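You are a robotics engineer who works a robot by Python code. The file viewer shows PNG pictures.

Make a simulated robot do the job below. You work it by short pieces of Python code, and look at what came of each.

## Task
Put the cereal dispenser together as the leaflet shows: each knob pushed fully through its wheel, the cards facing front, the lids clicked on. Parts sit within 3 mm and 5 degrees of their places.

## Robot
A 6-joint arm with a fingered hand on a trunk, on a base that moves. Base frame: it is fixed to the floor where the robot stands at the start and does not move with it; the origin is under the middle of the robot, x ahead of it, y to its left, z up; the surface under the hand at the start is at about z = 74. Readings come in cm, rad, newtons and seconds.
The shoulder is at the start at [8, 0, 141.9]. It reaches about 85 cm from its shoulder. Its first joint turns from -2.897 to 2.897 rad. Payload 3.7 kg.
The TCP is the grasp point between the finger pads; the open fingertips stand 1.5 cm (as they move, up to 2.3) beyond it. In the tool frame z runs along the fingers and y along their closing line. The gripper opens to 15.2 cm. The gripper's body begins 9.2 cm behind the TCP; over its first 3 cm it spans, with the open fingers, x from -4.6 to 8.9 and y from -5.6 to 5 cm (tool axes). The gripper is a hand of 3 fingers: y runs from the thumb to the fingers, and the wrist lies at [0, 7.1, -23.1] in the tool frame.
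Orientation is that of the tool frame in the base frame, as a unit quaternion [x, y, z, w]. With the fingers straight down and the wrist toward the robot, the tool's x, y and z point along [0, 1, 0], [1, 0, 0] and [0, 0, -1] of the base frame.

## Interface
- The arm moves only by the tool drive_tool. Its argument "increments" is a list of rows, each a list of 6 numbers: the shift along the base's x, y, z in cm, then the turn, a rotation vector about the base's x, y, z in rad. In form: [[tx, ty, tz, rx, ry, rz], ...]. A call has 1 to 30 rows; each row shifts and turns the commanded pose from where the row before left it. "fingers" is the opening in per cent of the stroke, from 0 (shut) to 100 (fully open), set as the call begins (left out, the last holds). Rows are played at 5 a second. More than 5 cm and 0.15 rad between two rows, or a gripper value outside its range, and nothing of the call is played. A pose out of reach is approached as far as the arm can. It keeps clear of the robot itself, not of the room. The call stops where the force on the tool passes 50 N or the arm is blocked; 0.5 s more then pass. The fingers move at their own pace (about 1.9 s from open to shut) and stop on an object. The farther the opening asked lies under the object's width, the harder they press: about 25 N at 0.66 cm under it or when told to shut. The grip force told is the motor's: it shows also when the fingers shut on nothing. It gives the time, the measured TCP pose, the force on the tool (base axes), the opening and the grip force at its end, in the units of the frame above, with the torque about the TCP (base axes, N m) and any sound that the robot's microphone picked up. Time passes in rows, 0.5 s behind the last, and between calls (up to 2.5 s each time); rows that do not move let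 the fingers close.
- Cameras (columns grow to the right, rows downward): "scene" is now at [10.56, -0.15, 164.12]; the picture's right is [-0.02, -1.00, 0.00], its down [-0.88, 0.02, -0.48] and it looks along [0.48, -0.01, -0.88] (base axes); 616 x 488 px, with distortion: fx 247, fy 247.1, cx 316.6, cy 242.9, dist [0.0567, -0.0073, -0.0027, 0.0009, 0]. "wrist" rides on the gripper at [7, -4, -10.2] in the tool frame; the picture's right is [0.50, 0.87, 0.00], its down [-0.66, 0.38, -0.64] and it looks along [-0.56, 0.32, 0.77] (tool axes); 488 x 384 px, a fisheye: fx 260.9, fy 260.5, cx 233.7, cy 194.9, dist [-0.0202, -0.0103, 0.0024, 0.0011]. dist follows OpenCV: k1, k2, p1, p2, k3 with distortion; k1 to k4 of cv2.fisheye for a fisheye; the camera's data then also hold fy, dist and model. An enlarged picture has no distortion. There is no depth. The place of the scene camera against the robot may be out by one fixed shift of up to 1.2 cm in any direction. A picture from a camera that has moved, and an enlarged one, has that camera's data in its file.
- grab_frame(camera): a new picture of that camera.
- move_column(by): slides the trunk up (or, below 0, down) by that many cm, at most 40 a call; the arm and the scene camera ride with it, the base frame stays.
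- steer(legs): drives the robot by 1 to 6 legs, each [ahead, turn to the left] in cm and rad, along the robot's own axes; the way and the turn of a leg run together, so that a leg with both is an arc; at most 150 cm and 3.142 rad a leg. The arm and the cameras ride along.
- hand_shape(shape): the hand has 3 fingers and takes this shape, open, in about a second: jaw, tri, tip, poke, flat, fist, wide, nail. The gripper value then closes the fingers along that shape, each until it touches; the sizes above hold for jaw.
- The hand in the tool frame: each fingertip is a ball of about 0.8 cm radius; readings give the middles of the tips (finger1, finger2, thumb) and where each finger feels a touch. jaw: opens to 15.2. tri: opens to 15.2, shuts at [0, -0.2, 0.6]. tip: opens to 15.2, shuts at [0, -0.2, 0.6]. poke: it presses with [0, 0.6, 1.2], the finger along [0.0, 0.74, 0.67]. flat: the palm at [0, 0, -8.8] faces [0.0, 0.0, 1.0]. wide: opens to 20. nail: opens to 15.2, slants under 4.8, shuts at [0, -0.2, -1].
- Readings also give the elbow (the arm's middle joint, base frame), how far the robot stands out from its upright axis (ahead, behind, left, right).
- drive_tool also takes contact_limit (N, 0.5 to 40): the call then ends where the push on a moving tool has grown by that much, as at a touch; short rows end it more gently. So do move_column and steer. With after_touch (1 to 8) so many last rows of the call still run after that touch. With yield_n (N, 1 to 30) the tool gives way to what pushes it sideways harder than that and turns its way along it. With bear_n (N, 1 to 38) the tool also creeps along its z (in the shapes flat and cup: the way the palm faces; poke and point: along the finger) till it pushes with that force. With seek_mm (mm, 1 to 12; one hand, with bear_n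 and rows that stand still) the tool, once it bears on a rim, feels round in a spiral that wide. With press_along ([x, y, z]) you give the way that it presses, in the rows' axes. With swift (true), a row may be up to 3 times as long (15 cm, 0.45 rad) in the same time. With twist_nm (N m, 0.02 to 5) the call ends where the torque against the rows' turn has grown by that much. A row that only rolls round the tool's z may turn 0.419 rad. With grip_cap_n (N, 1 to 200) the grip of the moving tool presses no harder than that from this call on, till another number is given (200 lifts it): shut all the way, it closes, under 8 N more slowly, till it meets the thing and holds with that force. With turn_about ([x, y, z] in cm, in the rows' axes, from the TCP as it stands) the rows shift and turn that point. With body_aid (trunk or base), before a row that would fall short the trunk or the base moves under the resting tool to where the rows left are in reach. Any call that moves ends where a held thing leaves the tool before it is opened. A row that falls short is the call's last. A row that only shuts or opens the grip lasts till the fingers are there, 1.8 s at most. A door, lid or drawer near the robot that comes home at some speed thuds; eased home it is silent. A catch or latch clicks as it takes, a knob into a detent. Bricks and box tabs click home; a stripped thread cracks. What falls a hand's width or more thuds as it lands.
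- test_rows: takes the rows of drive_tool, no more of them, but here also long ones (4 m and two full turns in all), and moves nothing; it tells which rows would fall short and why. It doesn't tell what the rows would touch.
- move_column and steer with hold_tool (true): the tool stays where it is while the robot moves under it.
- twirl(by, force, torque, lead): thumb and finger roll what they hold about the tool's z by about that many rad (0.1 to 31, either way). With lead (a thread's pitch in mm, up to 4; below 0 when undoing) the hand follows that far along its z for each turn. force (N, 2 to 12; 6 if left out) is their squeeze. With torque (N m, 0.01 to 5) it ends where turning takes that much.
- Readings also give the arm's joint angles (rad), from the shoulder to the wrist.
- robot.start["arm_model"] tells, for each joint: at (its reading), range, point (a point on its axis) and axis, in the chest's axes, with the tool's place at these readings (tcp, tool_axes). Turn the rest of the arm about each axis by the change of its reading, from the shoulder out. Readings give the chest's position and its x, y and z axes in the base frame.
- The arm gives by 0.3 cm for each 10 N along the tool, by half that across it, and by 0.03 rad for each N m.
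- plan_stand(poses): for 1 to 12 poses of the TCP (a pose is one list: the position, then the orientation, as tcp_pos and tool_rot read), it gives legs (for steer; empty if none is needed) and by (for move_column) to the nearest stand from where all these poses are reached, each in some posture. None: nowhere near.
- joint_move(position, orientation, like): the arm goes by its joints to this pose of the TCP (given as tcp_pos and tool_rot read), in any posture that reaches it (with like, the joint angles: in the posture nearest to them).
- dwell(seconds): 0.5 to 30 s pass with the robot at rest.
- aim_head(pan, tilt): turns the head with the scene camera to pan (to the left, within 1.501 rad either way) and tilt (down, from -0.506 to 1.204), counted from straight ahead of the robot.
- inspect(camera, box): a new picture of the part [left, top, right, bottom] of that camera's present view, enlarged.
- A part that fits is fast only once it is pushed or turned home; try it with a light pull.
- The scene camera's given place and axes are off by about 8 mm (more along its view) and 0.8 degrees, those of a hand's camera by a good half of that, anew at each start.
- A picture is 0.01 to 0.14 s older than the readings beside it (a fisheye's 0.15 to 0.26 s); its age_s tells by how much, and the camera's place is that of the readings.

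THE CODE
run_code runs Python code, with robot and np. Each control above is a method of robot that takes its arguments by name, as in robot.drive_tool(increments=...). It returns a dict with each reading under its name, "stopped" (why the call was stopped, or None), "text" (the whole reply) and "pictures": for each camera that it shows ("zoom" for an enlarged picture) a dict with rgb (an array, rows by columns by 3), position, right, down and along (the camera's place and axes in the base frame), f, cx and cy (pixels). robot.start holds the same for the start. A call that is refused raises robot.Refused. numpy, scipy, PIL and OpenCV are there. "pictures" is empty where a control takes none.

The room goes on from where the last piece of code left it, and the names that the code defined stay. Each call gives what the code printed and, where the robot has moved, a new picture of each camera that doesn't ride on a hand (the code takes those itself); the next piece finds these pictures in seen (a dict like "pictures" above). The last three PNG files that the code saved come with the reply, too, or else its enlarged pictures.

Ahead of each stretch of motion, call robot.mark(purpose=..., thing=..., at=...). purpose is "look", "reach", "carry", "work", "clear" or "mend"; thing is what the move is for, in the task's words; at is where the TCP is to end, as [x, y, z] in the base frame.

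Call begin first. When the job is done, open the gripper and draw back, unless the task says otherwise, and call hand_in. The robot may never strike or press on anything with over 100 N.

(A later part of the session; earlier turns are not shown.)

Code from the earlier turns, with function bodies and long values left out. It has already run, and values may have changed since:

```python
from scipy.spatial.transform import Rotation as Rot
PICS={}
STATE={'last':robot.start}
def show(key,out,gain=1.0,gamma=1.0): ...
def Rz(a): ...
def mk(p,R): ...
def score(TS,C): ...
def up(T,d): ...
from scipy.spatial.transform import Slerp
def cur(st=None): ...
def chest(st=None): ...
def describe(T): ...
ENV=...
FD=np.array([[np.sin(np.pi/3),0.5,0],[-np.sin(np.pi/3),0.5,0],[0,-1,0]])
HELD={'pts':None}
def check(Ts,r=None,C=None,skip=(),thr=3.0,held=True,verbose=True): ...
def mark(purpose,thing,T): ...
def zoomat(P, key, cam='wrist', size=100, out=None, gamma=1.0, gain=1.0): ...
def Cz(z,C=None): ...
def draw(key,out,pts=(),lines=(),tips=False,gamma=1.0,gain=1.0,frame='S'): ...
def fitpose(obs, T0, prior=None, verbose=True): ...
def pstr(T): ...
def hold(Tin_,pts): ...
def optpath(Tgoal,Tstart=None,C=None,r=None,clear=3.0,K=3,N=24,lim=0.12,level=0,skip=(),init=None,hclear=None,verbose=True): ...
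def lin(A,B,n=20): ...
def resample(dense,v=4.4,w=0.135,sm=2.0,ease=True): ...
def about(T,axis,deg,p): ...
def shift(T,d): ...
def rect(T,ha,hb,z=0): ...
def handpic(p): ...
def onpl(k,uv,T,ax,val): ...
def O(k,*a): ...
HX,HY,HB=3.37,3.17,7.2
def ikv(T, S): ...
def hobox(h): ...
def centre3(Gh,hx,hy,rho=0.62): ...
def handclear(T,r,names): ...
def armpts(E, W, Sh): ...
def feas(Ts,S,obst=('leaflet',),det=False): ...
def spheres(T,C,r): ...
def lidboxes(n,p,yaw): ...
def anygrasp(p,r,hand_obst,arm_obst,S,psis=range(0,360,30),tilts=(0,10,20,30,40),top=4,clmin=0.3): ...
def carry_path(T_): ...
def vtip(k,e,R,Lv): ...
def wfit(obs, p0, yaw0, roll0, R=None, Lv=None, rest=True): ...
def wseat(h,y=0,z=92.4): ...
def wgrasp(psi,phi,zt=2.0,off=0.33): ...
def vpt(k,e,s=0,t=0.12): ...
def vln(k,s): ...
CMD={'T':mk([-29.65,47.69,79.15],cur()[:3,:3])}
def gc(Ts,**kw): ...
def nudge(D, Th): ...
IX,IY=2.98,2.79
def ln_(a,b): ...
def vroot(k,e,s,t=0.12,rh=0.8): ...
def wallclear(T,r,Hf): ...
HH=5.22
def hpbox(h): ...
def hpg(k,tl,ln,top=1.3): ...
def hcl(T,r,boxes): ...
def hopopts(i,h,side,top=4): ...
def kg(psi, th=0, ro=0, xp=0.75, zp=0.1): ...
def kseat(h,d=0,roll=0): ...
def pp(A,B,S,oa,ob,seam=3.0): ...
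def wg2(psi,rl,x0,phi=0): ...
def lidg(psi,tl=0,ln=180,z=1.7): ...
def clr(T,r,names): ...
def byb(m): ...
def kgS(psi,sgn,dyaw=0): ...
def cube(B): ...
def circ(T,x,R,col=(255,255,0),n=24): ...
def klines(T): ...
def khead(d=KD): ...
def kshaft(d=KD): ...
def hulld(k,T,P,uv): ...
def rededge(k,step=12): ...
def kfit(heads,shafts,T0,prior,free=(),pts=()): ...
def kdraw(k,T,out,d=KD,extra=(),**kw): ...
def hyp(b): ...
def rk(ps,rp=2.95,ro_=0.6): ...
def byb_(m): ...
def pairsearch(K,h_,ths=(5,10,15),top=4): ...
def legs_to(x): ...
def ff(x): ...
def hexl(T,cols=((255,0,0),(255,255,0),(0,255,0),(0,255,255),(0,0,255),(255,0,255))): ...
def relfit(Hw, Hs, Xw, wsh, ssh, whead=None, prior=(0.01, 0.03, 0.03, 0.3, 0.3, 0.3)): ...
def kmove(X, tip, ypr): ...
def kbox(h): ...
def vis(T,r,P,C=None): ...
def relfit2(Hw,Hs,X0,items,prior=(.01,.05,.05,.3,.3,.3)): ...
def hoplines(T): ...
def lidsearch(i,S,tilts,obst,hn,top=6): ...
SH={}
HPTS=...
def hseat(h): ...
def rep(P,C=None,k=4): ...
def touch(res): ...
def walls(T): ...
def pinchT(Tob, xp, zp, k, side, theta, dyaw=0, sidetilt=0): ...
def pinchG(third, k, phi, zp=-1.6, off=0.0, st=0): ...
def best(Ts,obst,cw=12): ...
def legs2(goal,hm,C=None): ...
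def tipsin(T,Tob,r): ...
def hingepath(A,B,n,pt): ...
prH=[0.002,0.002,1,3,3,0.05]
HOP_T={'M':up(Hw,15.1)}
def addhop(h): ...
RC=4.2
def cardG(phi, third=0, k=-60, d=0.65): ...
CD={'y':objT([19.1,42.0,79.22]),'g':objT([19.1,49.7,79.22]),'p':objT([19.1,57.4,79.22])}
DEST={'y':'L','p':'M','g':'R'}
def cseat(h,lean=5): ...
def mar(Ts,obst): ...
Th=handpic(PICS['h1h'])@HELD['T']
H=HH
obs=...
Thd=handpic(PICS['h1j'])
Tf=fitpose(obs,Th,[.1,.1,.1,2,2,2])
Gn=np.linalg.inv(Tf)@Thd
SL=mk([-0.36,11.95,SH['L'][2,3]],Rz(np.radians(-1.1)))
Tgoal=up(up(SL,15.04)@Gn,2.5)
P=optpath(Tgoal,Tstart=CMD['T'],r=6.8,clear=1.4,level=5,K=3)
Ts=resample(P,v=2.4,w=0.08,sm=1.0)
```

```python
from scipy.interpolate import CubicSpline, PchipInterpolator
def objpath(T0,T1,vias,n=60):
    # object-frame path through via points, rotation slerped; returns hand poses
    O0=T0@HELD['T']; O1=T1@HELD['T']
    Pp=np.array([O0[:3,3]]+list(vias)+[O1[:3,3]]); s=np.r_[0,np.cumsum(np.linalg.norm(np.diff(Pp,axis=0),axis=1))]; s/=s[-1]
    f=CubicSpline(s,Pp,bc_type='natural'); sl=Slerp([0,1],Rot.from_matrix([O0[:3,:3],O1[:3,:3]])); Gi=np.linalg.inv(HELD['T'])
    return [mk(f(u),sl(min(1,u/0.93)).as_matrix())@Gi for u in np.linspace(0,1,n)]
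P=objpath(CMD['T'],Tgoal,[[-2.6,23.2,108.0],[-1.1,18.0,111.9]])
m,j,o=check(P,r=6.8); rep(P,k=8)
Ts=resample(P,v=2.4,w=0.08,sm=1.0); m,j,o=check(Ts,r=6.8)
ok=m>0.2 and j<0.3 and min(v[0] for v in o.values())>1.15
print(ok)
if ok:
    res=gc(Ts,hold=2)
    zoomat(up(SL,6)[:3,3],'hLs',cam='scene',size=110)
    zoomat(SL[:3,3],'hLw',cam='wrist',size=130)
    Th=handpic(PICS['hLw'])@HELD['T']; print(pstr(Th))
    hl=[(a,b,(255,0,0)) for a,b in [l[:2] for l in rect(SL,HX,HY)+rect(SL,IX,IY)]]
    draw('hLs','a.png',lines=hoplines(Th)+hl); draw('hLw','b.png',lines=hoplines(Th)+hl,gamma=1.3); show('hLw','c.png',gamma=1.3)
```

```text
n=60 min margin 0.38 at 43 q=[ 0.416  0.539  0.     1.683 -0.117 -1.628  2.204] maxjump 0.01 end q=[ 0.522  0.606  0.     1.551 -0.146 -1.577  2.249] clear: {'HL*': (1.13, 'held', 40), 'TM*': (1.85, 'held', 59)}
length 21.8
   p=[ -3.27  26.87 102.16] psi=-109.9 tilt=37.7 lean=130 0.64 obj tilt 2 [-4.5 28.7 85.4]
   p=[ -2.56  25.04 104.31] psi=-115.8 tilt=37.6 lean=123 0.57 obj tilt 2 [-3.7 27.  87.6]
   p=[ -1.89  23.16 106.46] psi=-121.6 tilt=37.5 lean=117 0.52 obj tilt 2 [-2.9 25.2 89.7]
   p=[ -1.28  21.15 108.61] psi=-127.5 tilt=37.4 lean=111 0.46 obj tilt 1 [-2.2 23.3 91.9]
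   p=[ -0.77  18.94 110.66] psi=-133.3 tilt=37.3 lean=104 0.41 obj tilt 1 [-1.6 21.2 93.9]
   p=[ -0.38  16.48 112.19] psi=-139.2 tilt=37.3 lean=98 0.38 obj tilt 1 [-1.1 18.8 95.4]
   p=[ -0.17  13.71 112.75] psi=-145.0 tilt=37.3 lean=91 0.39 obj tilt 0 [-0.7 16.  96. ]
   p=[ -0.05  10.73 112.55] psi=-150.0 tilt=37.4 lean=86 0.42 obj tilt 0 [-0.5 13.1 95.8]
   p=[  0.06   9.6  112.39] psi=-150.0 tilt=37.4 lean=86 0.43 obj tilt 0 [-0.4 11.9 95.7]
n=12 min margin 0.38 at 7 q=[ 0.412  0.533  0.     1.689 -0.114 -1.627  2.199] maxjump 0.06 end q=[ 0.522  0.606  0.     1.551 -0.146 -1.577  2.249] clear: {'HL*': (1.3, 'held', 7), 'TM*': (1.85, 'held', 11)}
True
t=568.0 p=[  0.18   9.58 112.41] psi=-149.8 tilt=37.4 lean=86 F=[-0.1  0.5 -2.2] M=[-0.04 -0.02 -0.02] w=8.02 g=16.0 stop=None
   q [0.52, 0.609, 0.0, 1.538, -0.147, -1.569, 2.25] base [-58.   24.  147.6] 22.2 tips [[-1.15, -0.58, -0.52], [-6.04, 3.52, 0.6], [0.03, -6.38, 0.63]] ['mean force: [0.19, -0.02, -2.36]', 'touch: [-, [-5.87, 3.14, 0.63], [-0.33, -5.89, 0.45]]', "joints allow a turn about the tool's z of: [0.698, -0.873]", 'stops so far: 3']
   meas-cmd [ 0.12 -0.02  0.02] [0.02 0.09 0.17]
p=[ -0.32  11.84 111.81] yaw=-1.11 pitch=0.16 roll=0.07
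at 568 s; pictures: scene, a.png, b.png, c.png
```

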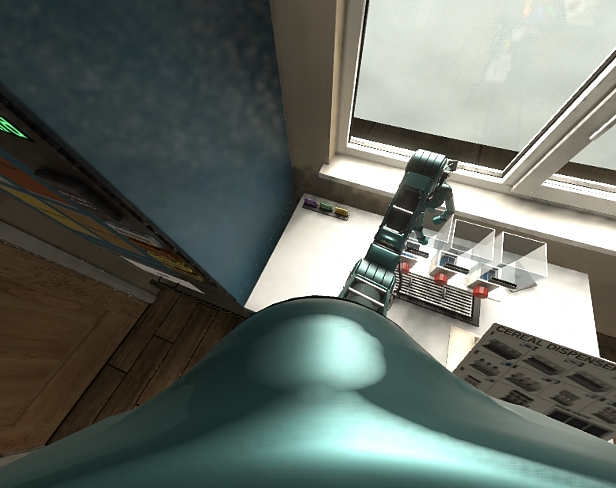

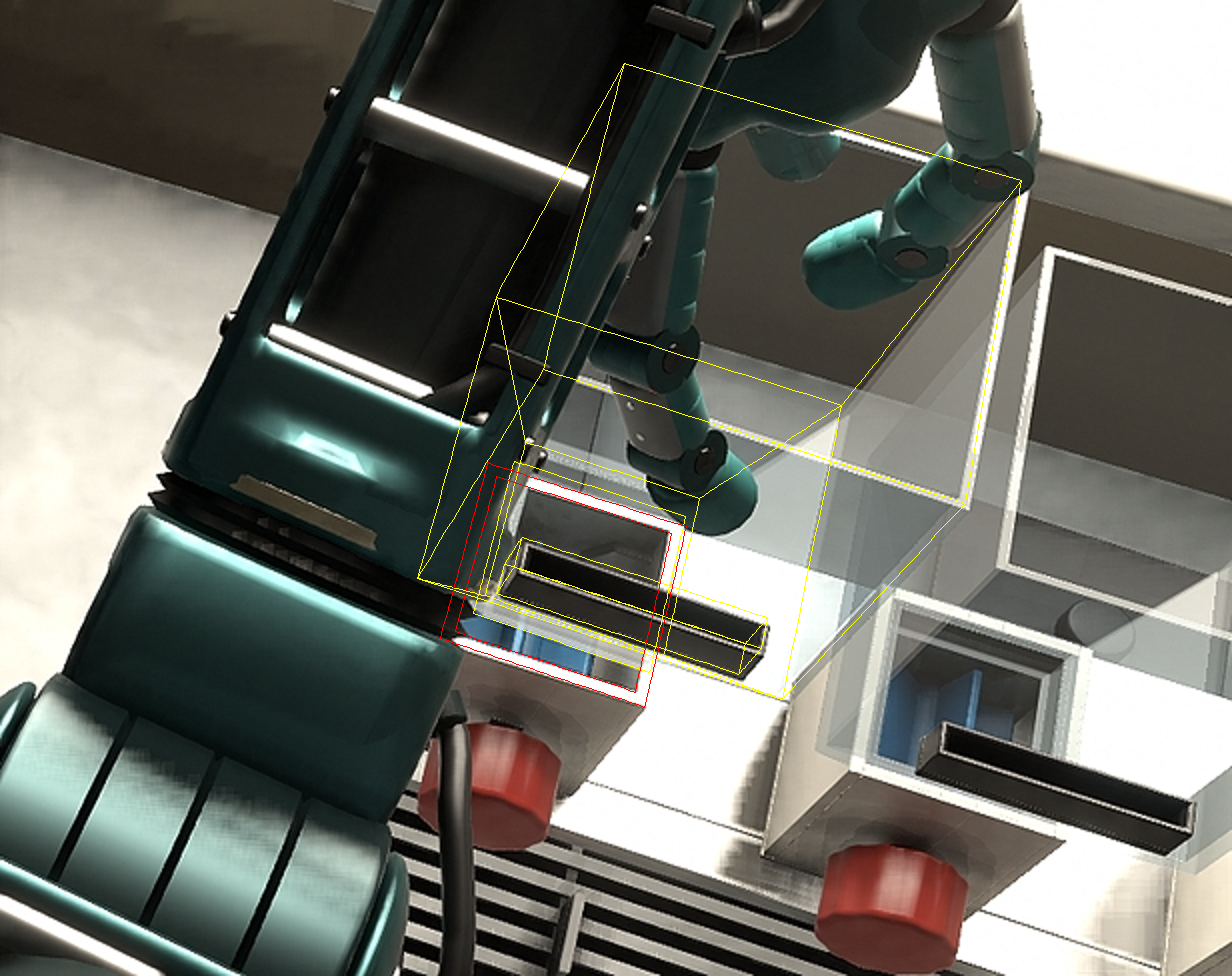

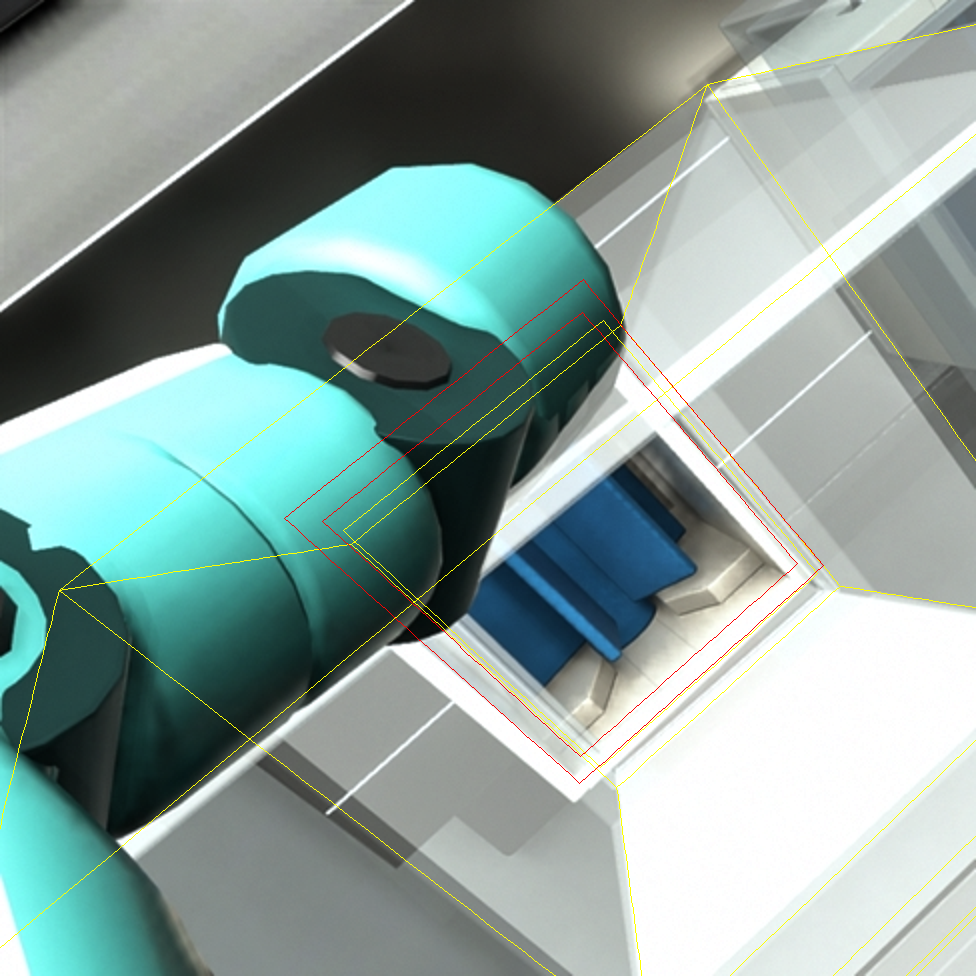

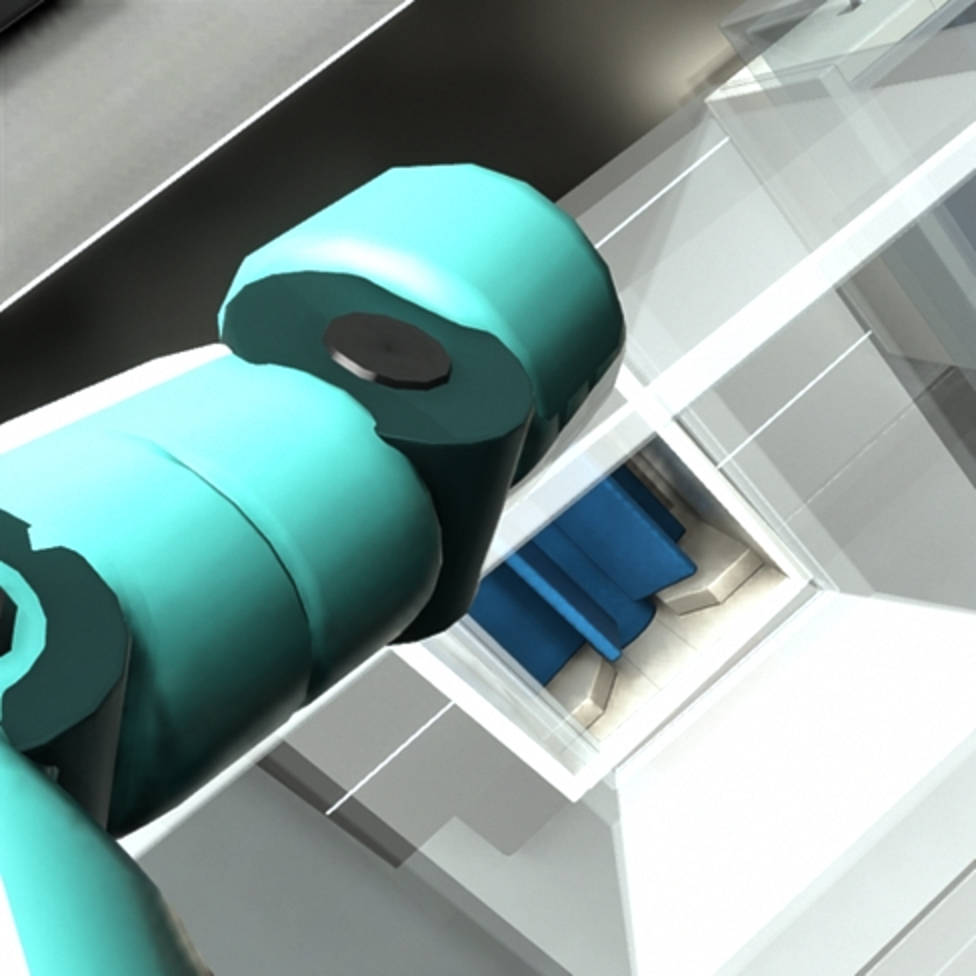

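```python
print(HX,HY,IX,IY)
for uv in [(575,775),(787,575),(575,802),(660,433),(390,650)]: print(uv,onpl('hLw',uv,SL,2,0))
print('neck')
for uv in [(599,747),(805,585)]: print(uv,onpl('hLw',uv,Th,2,-16.24), onpl('hLw',uv,up(SL,17.5),2,-16.24))
for uv in [(616,778),(822,592)]: print(uv,onpl('hLw',uv,Th,2,-15.04), onpl('hLw',uv,up(SL,17.5),2,-15.04))
zoomat(SL[:3,3],'hLs2',cam='scene',size=50); show('hLs2','a.png',gamma=1.0)
draw('hLs2','b.png',lines=hoplines(Th)+hl)
```

```text
3.37 3.17 2.98 2.79
(575, 775) [-3.18  3.11  0.  ]
(787, 575) [-3.01 -2.49  0.  ]
(575, 802) [-3.58  3.48  0.  ]
(660, 433) [ 0.61 -2.43  0.  ]
(390, 650) [0.73 3.63 0.  ]
neck
(599, 747) [ -2.59   2.46 -16.24] [ -2.59   2.36 -16.24]
(805, 585) [ -2.9   -2.37 -16.24] [ -2.91  -2.47 -16.24]
(616, 778) [ -2.75   2.59 -15.04] [ -2.76   2.5  -15.04]
(822, 592) [ -2.75  -2.37 -15.04] [ -2.75  -2.46 -15.04]
at 568 s; pictures: a.png, b.png
```

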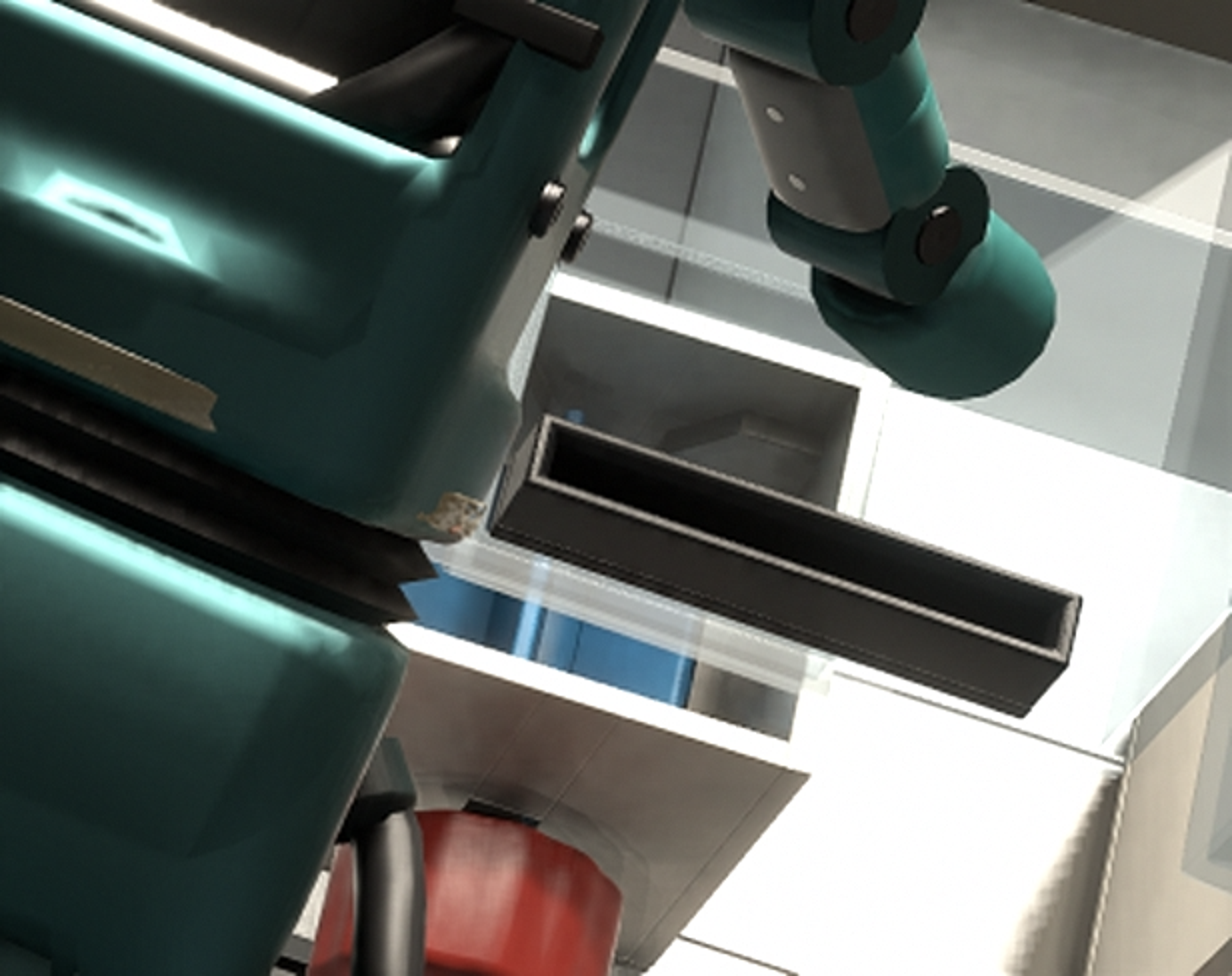

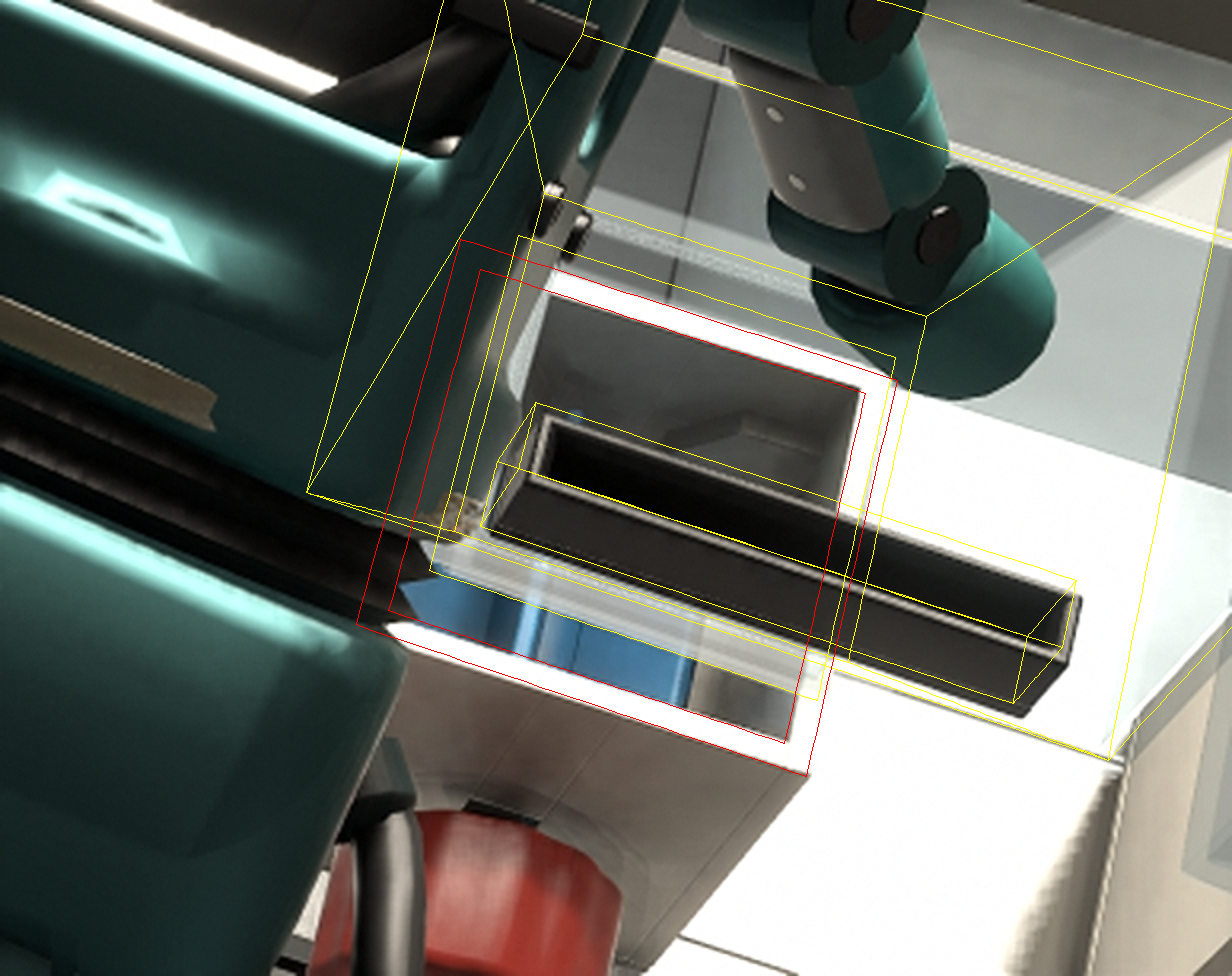

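```python
T0=CMD['T'].copy()
c=Th[:3,3]
Ta=about(T0,c,[0,0,1],0.7) if False else mk(c+Rz(np.radians(0.7))@(T0[:3,3]-c)+[0,0.28,0],Rz(np.radians(0.7))@T0[:3,:3])
z0=cur()[2,3]
Ts=[up(Ta,-0.35),up(Ta,-0.7)]+[up(Ta,-d) for d in np.arange(1.05,2.9,0.35)]
mark('carry','hopper (left)',up(Ta,-2.5))
res=gc(Ts,hold=2,contact_limit=6)
print('went down',z0-cur()[2,3],touch(res))
zoomat(SL[:3,3],'hLs3',cam='scene',size=50); show('hLs3','a.png')
zoomat(SL[:3,3],'hLw3',cam='wrist',size=130); show('hLw3','b.png',gamma=1.3)
```

```text
t=570.4 p=[  0.35   9.84 109.91] psi=-149.5 tilt=37.4 lean=87 F=[ 0.  -0.4 -0.2] M=[-0.   -0.05 -0.01] w=8.04 g=15.7 stop=stopped in row 10: the force on the tool changed by as much as was asked; the commanded pose now lies on the row's line, as far along as the tool got
   q [0.517, 0.579, 0.0, 1.497, -0.143, -1.499, 2.258] base [-58.   24.  147.6] 22.2 tips [[-1.15, -0.58, -0.52], [-6.24, 3.56, 0.56], [-0.06, -6.3, 0.61]] ['mean force: [-1.01, -0.3, 3.57]', 'touch: [-, [-5.89, 3.15, 0.59], [-0.23, -5.88, 0.54]]', "joints allow a turn about the tool's z of: [0.698, -1.047]", 'stops so far: 3', "stopped in row 10: the force on the tool changed by as much as was asked; the commanded pose now lies on the row's line, as far along as the tool got"]
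   meas-cmd [ 0.26 -0.05  0.32] [ 0.02 -0.15 -0.11]
went down 2.5  [-, [-5.89, 3.15, 0.59], [-0.23, -5.88, 0.54]]
at 571 s; pictures: scene, a.png, b.png
```

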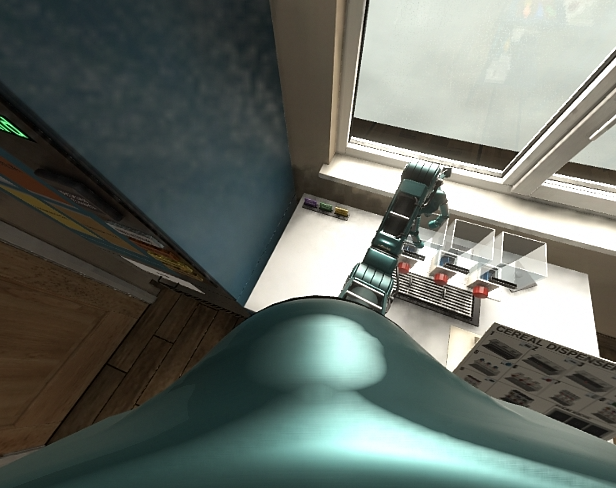

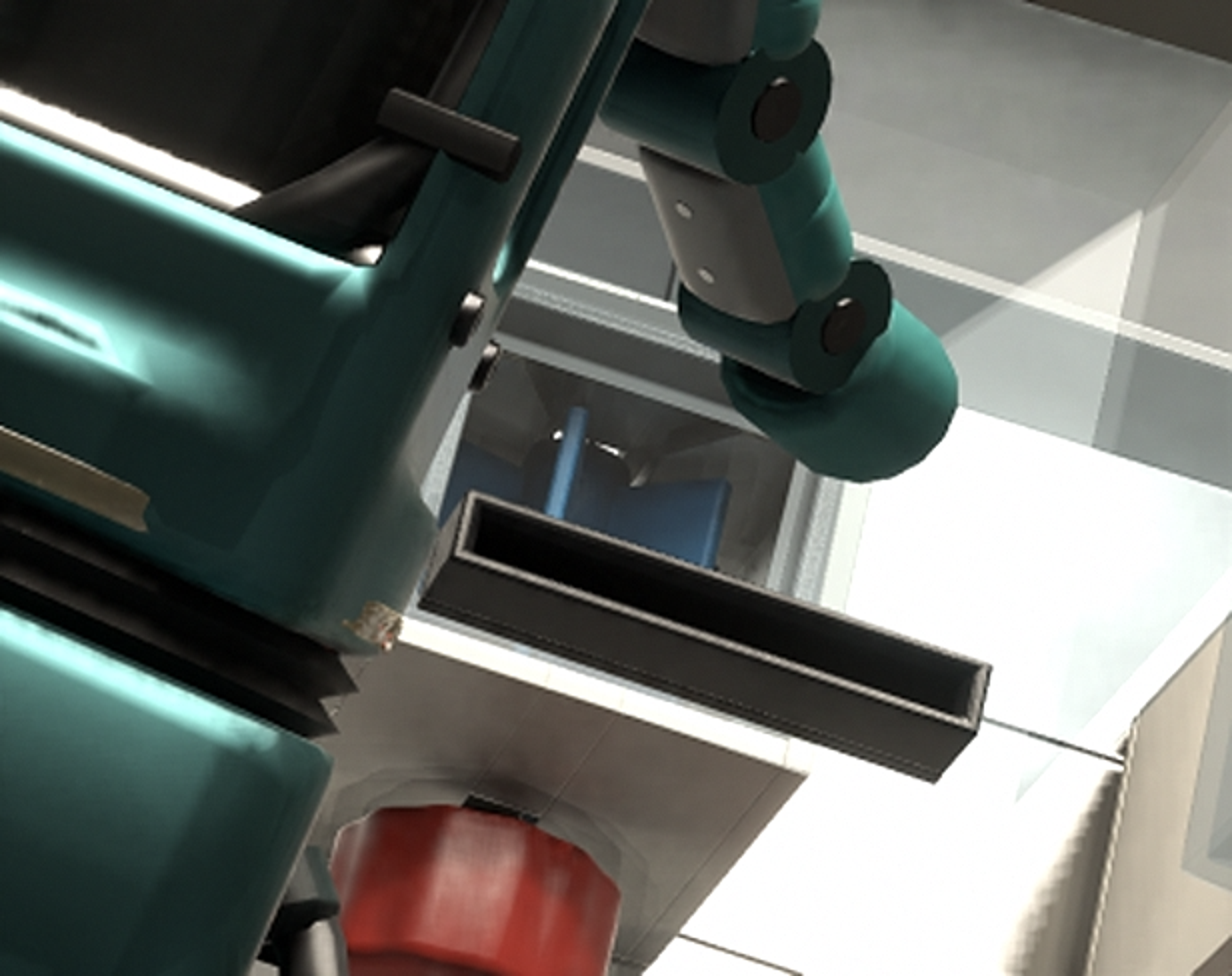

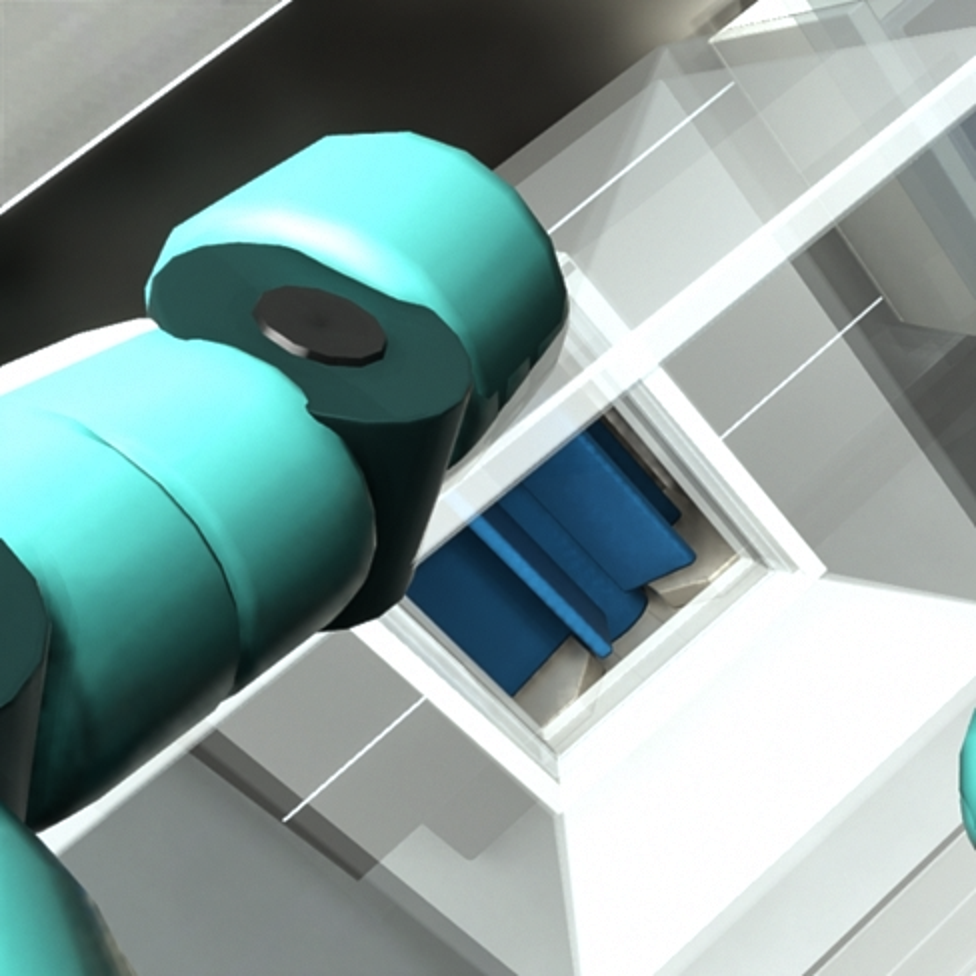

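```python
print({k:pstr(v) for k,v in CD.items()},DEST)
print({k:pstr(v) for k,v in HOP_T.items()})
print(ENV['cards'])
```

```text
{'y': 'p=[19.1  42.   79.22] yaw=0.00 pitch=0.00 roll=0.00', 'g': 'p=[19.1  49.7  79.22] yaw=0.00 pitch=0.00 roll=0.00', 'p': 'p=[19.1  57.4  79.22] yaw=0.00 pitch=0.00 roll=0.00'} {'y': 'L', 'p': 'M', 'g': 'R'}
{'M': 'p=[ -0.26  -0.43 109.43] yaw=-0.63 pitch=-0.06 roll=0.06', 'R': 'p=[ -0.31 -12.88 109.42] yaw=-0.64 pitch=-0.05 roll=-0.02', 'L': 'p=[ -0.28  12.02 109.41] yaw=-1.61 pitch=-0.02 roll=0.02'}
(array([19.55, 49.75, 76.5 ]), array([ 2.1 , 11.75,  2.3 ]), array([[1., 0., 0.],
       [0., 1., 0.],
       [0., 0., 1.]]))
at 571 s; pictures: none, as the robot has not moved
```

```python
HOP_T['L']=mk([-0.34,11.97,109.41],Rz(np.radians(-0.6))); addhop('L')
print(RC,FD)
Gc=cardG(84)
print(describe(Gc),tipsin(Gc,np.eye(4),RC),tipsin(Gc,np.eye(4),5.0))
for c in 'ygp':
    T=CD[c]@Gc
    print(c,describe(T),clr(T,5.0,list(ENV)))
    print('   pick',[(z,round(min(score(t,Cz(z))[0] for t in (T,up(T,3),shift(T,[-6,0,1]))),2)) for z in range(100,130,3)])
    T=cseat(DEST[c])@Gc
    print('   place',describe(T),clr(T,4.2,list(ENV)),[(z,round(min(score(t,Cz(z))[0] for t in (T,up(T,3),shift(T,[-5,0,0]))),2)) for z in range(120,152,3)])
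print(STATE['last']['trunk travel left (down, up)'])
```

```text
4.2 [[ 0.866  0.5    0.   ]
 [-0.866  0.5    0.   ]
 [ 0.    -1.     0.   ]]
p=[-0.38  0.    1.5 ] psi=-60.0 tilt=84.0 lean=180 [array([0.66, 0.  , 5.62]), array([-0.  , -3.64, -0.65]), array([ 0.  ,  3.64, -0.65])] [array([0.74, 0.  , 6.41]), array([-0.04, -4.33, -1.05]), array([-0.04,  4.33, -1.05])]
y p=[18.72 42.   80.72] psi=-60.0 tilt=84.0 lean=180 {'cards': (-1.63, 'fing2', 1)}
   pick [(100, np.float64(0.77)), (103, np.float64(0.82)), (106, np.float64(0.83)), (109, np.float64(0.74)), (112, np.float64(0.66)), (115, np.float64(0.53)), (118, np.float64(0.37)), (121, np.float64(0.2)), (124, np.float64(0.02)), (127, np.float64(-0.24))]
   place p=[ -7.05  12.04 106.9 ] psi=-60.6 tilt=89.0 lean=179 {'TL': (0.1, 'fing2', 0)} [(120, np.float64(0.1)), (123, np.float64(0.14)), (126, np.float64(0.18)), (129, np.float64(0.21)), (132, np.float64(0.25)), (135, np.float64(0.28)), (138, np.float64(0.32)), (141, np.float64(0.36)), (144, np.float64(0.39)), (147, np.float64(0.43)), (150, np.float64(0.45))]
g p=[18.72 49.7  80.72] psi=-60.0 tilt=84.0 lean=180 {'cards': (-1.63, 'fing1', 1)}
   pick [(100, np.float64(0.87)), (103, np.float64(0.8)), (106, np.float64(0.71)), (109, np.float64(0.62)), (112, np.float64(0.5)), (115, np.float64(0.35)), (118, np.float64(0.2)), (121, np.float64(0.03)), (124, np.float64(-0.21)), (127, np.float64(-0.4))]
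   place p=[ -7.02 -12.8  106.91] psi=-60.6 tilt=89.1 lean=179 {'TR': (0.1, 'fing2', 0)} [(120, np.float64(0.0)), (123, np.float64(0.01)), (126, np.float64(0.02)), (129, np.float64(0.04)), (132, np.float64(0.06)), (135, np.float64(0.09)), (138, np.float64(0.13)), (141, np.float64(0.17)), (144, np.float64(0.06)), (147, np.float64(-0.18)), (150, np.float64(-0.36))]
p p=[18.72 57.4  80.72] psi=-60.0 tilt=84.0 lean=180 {'cards': (-1.63, 'fing1', 1)}
   pick [(100, np.float64(0.63)), (103, np.float64(0.55)), (106, np.float64(0.46)), (109, np.float64(0.35)), (112, np.float64(0.22)), (115, np.float64(0.09)), (118, np.float64(-0.13)), (121, np.float64(-0.29)), (124, np.float64(-0.46)), (127, np.float64(-0.64))]
   place p=[ -6.97  -0.36 106.92] psi=-60.7 tilt=89.1 lean=179 {'TM': (0.09, 'fing2', 0)} [(120, np.float64(0.06)), (123, np.float64(0.06)), (126, np.float64(0.07)), (129, np.float64(0.09)), (132, np.float64(0.11)), (135, np.float64(0.13)), (138, np.float64(0.16)), (141, np.float64(0.19)), (144, np.float64(0.23)), (147, np.float64(0.26)), (150, np.float64(0.31))]
[-83.7, 0.3]
at 571 s; pictures: none, as the robot has not moved
```

```python
zoomat((HOP_T['M']@[-5.75,0,-7.6,1])[:3],'holM',cam='scene',size=36); show('holM','a.png',gamma=0.45,gain=1.5)
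zoomat([19.1,49.7,77.5],'cds',cam='scene',size=56); show('cds','b.png',gamma=0.6,gain=1.2)
```

```text
at 571 s; pictures: a.png, b.png
```

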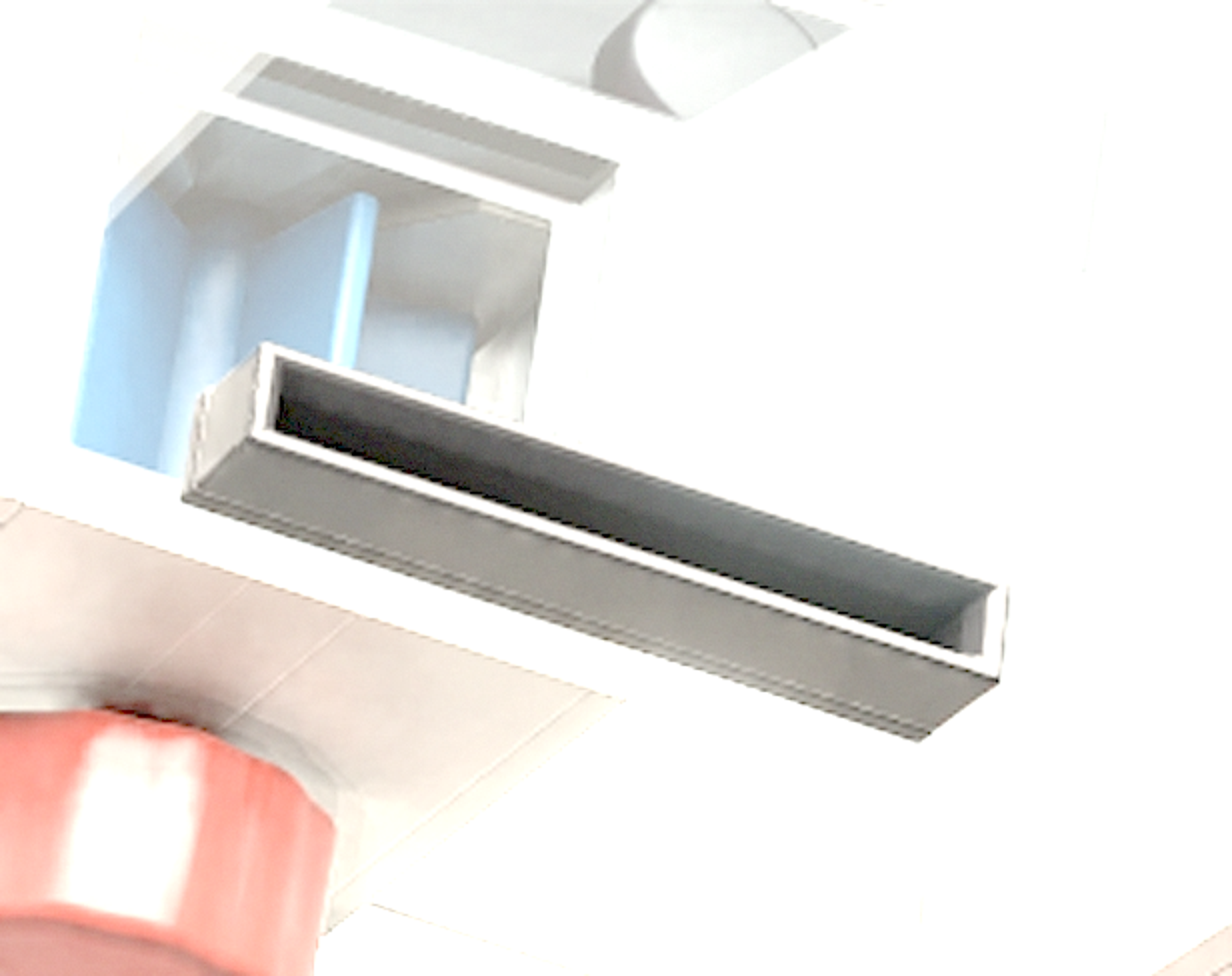

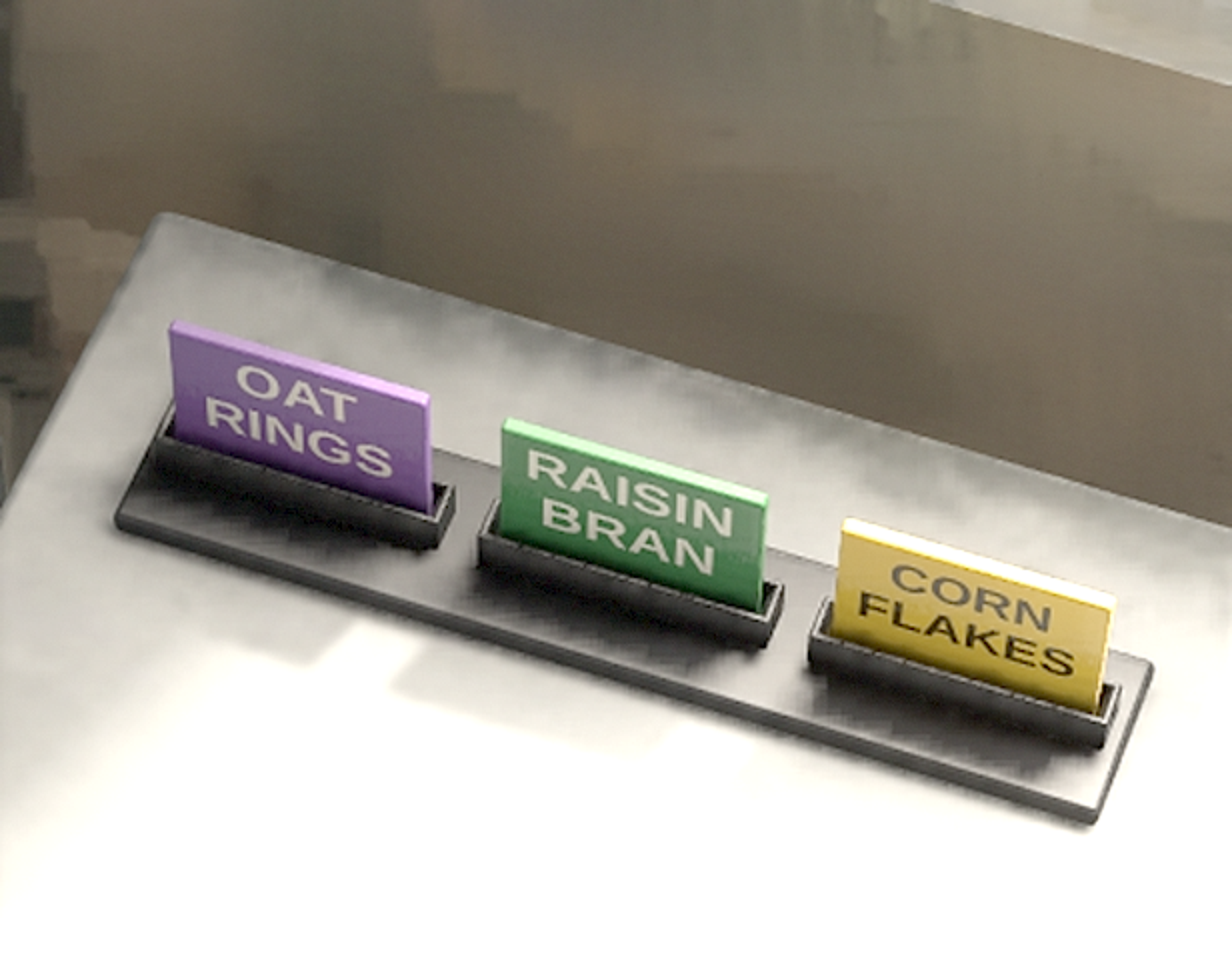

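```python
HELD['pts']=None
Gc=mk([-0.2,0,0],np.eye(3))@cardG(84,d=0.55)
ZP={'y':116.0,'g':113.0,'p':108.0}
Ty=CD['y']@Gc; Tpre=shift(Ty,[-6.5,0,1.5])
dz=chest()[2,3]-ZP['y']
Tgoal=up(Tpre,dz)
Ta=shift(CMD['T'],[0,0.6,4.5])
P=optpath(Tgoal,Tstart=Ta,r=7.8,clear=2.0,K=3)
dense=lin(CMD['T'],Ta,10)+P[1:]
Ts=resample(dense,v=4.0,w=0.13,sm=2.0)
check(Ts,r=7.8)
for T in Ts: print(describe(T),round(score(T,chest())[0],2),clr(T,7.8,['TL','TM','CL']))
check([up(Tgoal,-d) for d in np.linspace(0,dz,12)],r=4.6,C=[Cz(chest()[2,3]-d) for d in np.linspace(0,dz,12)])
```

```text
n=17 min margin 0.38 at 1 q=[ 0.486  0.625  0.     1.602 -0.145 -1.624  2.219] maxjump 0.17 end q=[ 0.17   0.345  0.     1.479  0.576 -0.789  0.609] clear: {'TL': (0.12, 'fing1', 0)}
p=[  0.35  10.14 112.14] psi=-149.5 tilt=37.4 lean=87 0.44 {'TL': (0.12, 'fing1', 0)}
p=[  0.83  11.28 114.7 ] psi=-147.2 tilt=38.2 lean=90 0.38 {}
p=[  1.96  13.31 115.43] psi=-141.7 tilt=40.3 lean=99 0.41 {}
p=[  3.05  15.33 115.8 ] psi=-136.2 tilt=42.9 lean=107 0.45 {}
p=[  4.09  17.32 115.96] psi=-130.6 tilt=45.7 lean=115 0.5 {}
p=[  5.08  19.32 115.96] psi=-124.9 tilt=48.7 lean=122 0.56 {}
p=[  6.02  21.34 115.84] psi=-119.2 tilt=51.9 lean=129 0.62 {}
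p=[  6.9   23.4  115.66] psi=-113.3 tilt=55.2 lean=136 0.69 {}
p=[  7.73  25.5  115.45] psi=-107.4 tilt=58.6 lean=142 0.77 {}
p=[  8.5   27.64 115.23] psi=-101.2 tilt=62.1 lean=148 0.8 {}
p=[  9.22  29.84 115.01] psi=-94.9 tilt=65.7 lean=153 0.82 {}
p=[  9.89  32.1  114.79] psi=-88.4 tilt=69.4 lean=159 0.86 {}
p=[ 10.5   34.43 114.56] psi=-81.7 tilt=73.1 lean=164 0.86 {}
p=[ 11.05  36.84 114.34] psi=-74.8 tilt=76.8 lean=170 0.79 {}
p=[ 11.56  39.36 114.12] psi=-67.6 tilt=80.4 lean=175 0.74 {}
p=[ 11.89  41.19 114.  ] psi=-62.3 tilt=82.9 lean=178 0.7 {}
p=[ 12.02  42.   113.95] psi=-60.0 tilt=84.0 lean=180 0.69 {}
n=12 min margin 0.69 at 10 q=[ 0.17   0.345  0.     1.479  0.576 -0.789  0.609] maxjump 0.00 end q=[ 0.17   0.345  0.     1.479  0.576 -0.789  0.609] clear: {}
at 571 s; pictures: none, as the robot has not moved
```

```python
mark('clear','hopper (left)',Tgoal)
res=gc([CMD['T']]*3+Ts,r=7.8)
zoomat([0,0,102],'top3',cam='scene',size=150)
draw('top3','a.png',lines=hoplines(HOP_T['L'])+hoplines(HOP_T['M'])+hoplines(HOP_T['R']))
zoomat([-2,12,99],'topL',cam='scene',size=80); show('topL','b.png')
```

```text
t=577.5 p=[ 11.89  41.92 113.9 ] psi=-60.3 tilt=83.8 lean=180 F=[-0.7 -0.4  0.2] M=[ 0.02  0.01 -0.01] w=13.98 g=0.0 stop=None
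   q [0.168, 0.346, 0.0, 1.477, 0.571, -0.787, 0.614] base [-58.   24.  147.6] 22.2 tips [[6.72, 3.95, 0.6], [-6.83, 3.97, 0.65], [-0.1, -7.79, 0.62]] ["joints allow a turn about the tool's z of: [1.396, -4.189]", 'stops so far: 3']
   meas-cmd [-0.14 -0.08 -0.05] [ 0.03  0.24 -0.22]
at 578 s; pictures: scene, a.png, b.png
```

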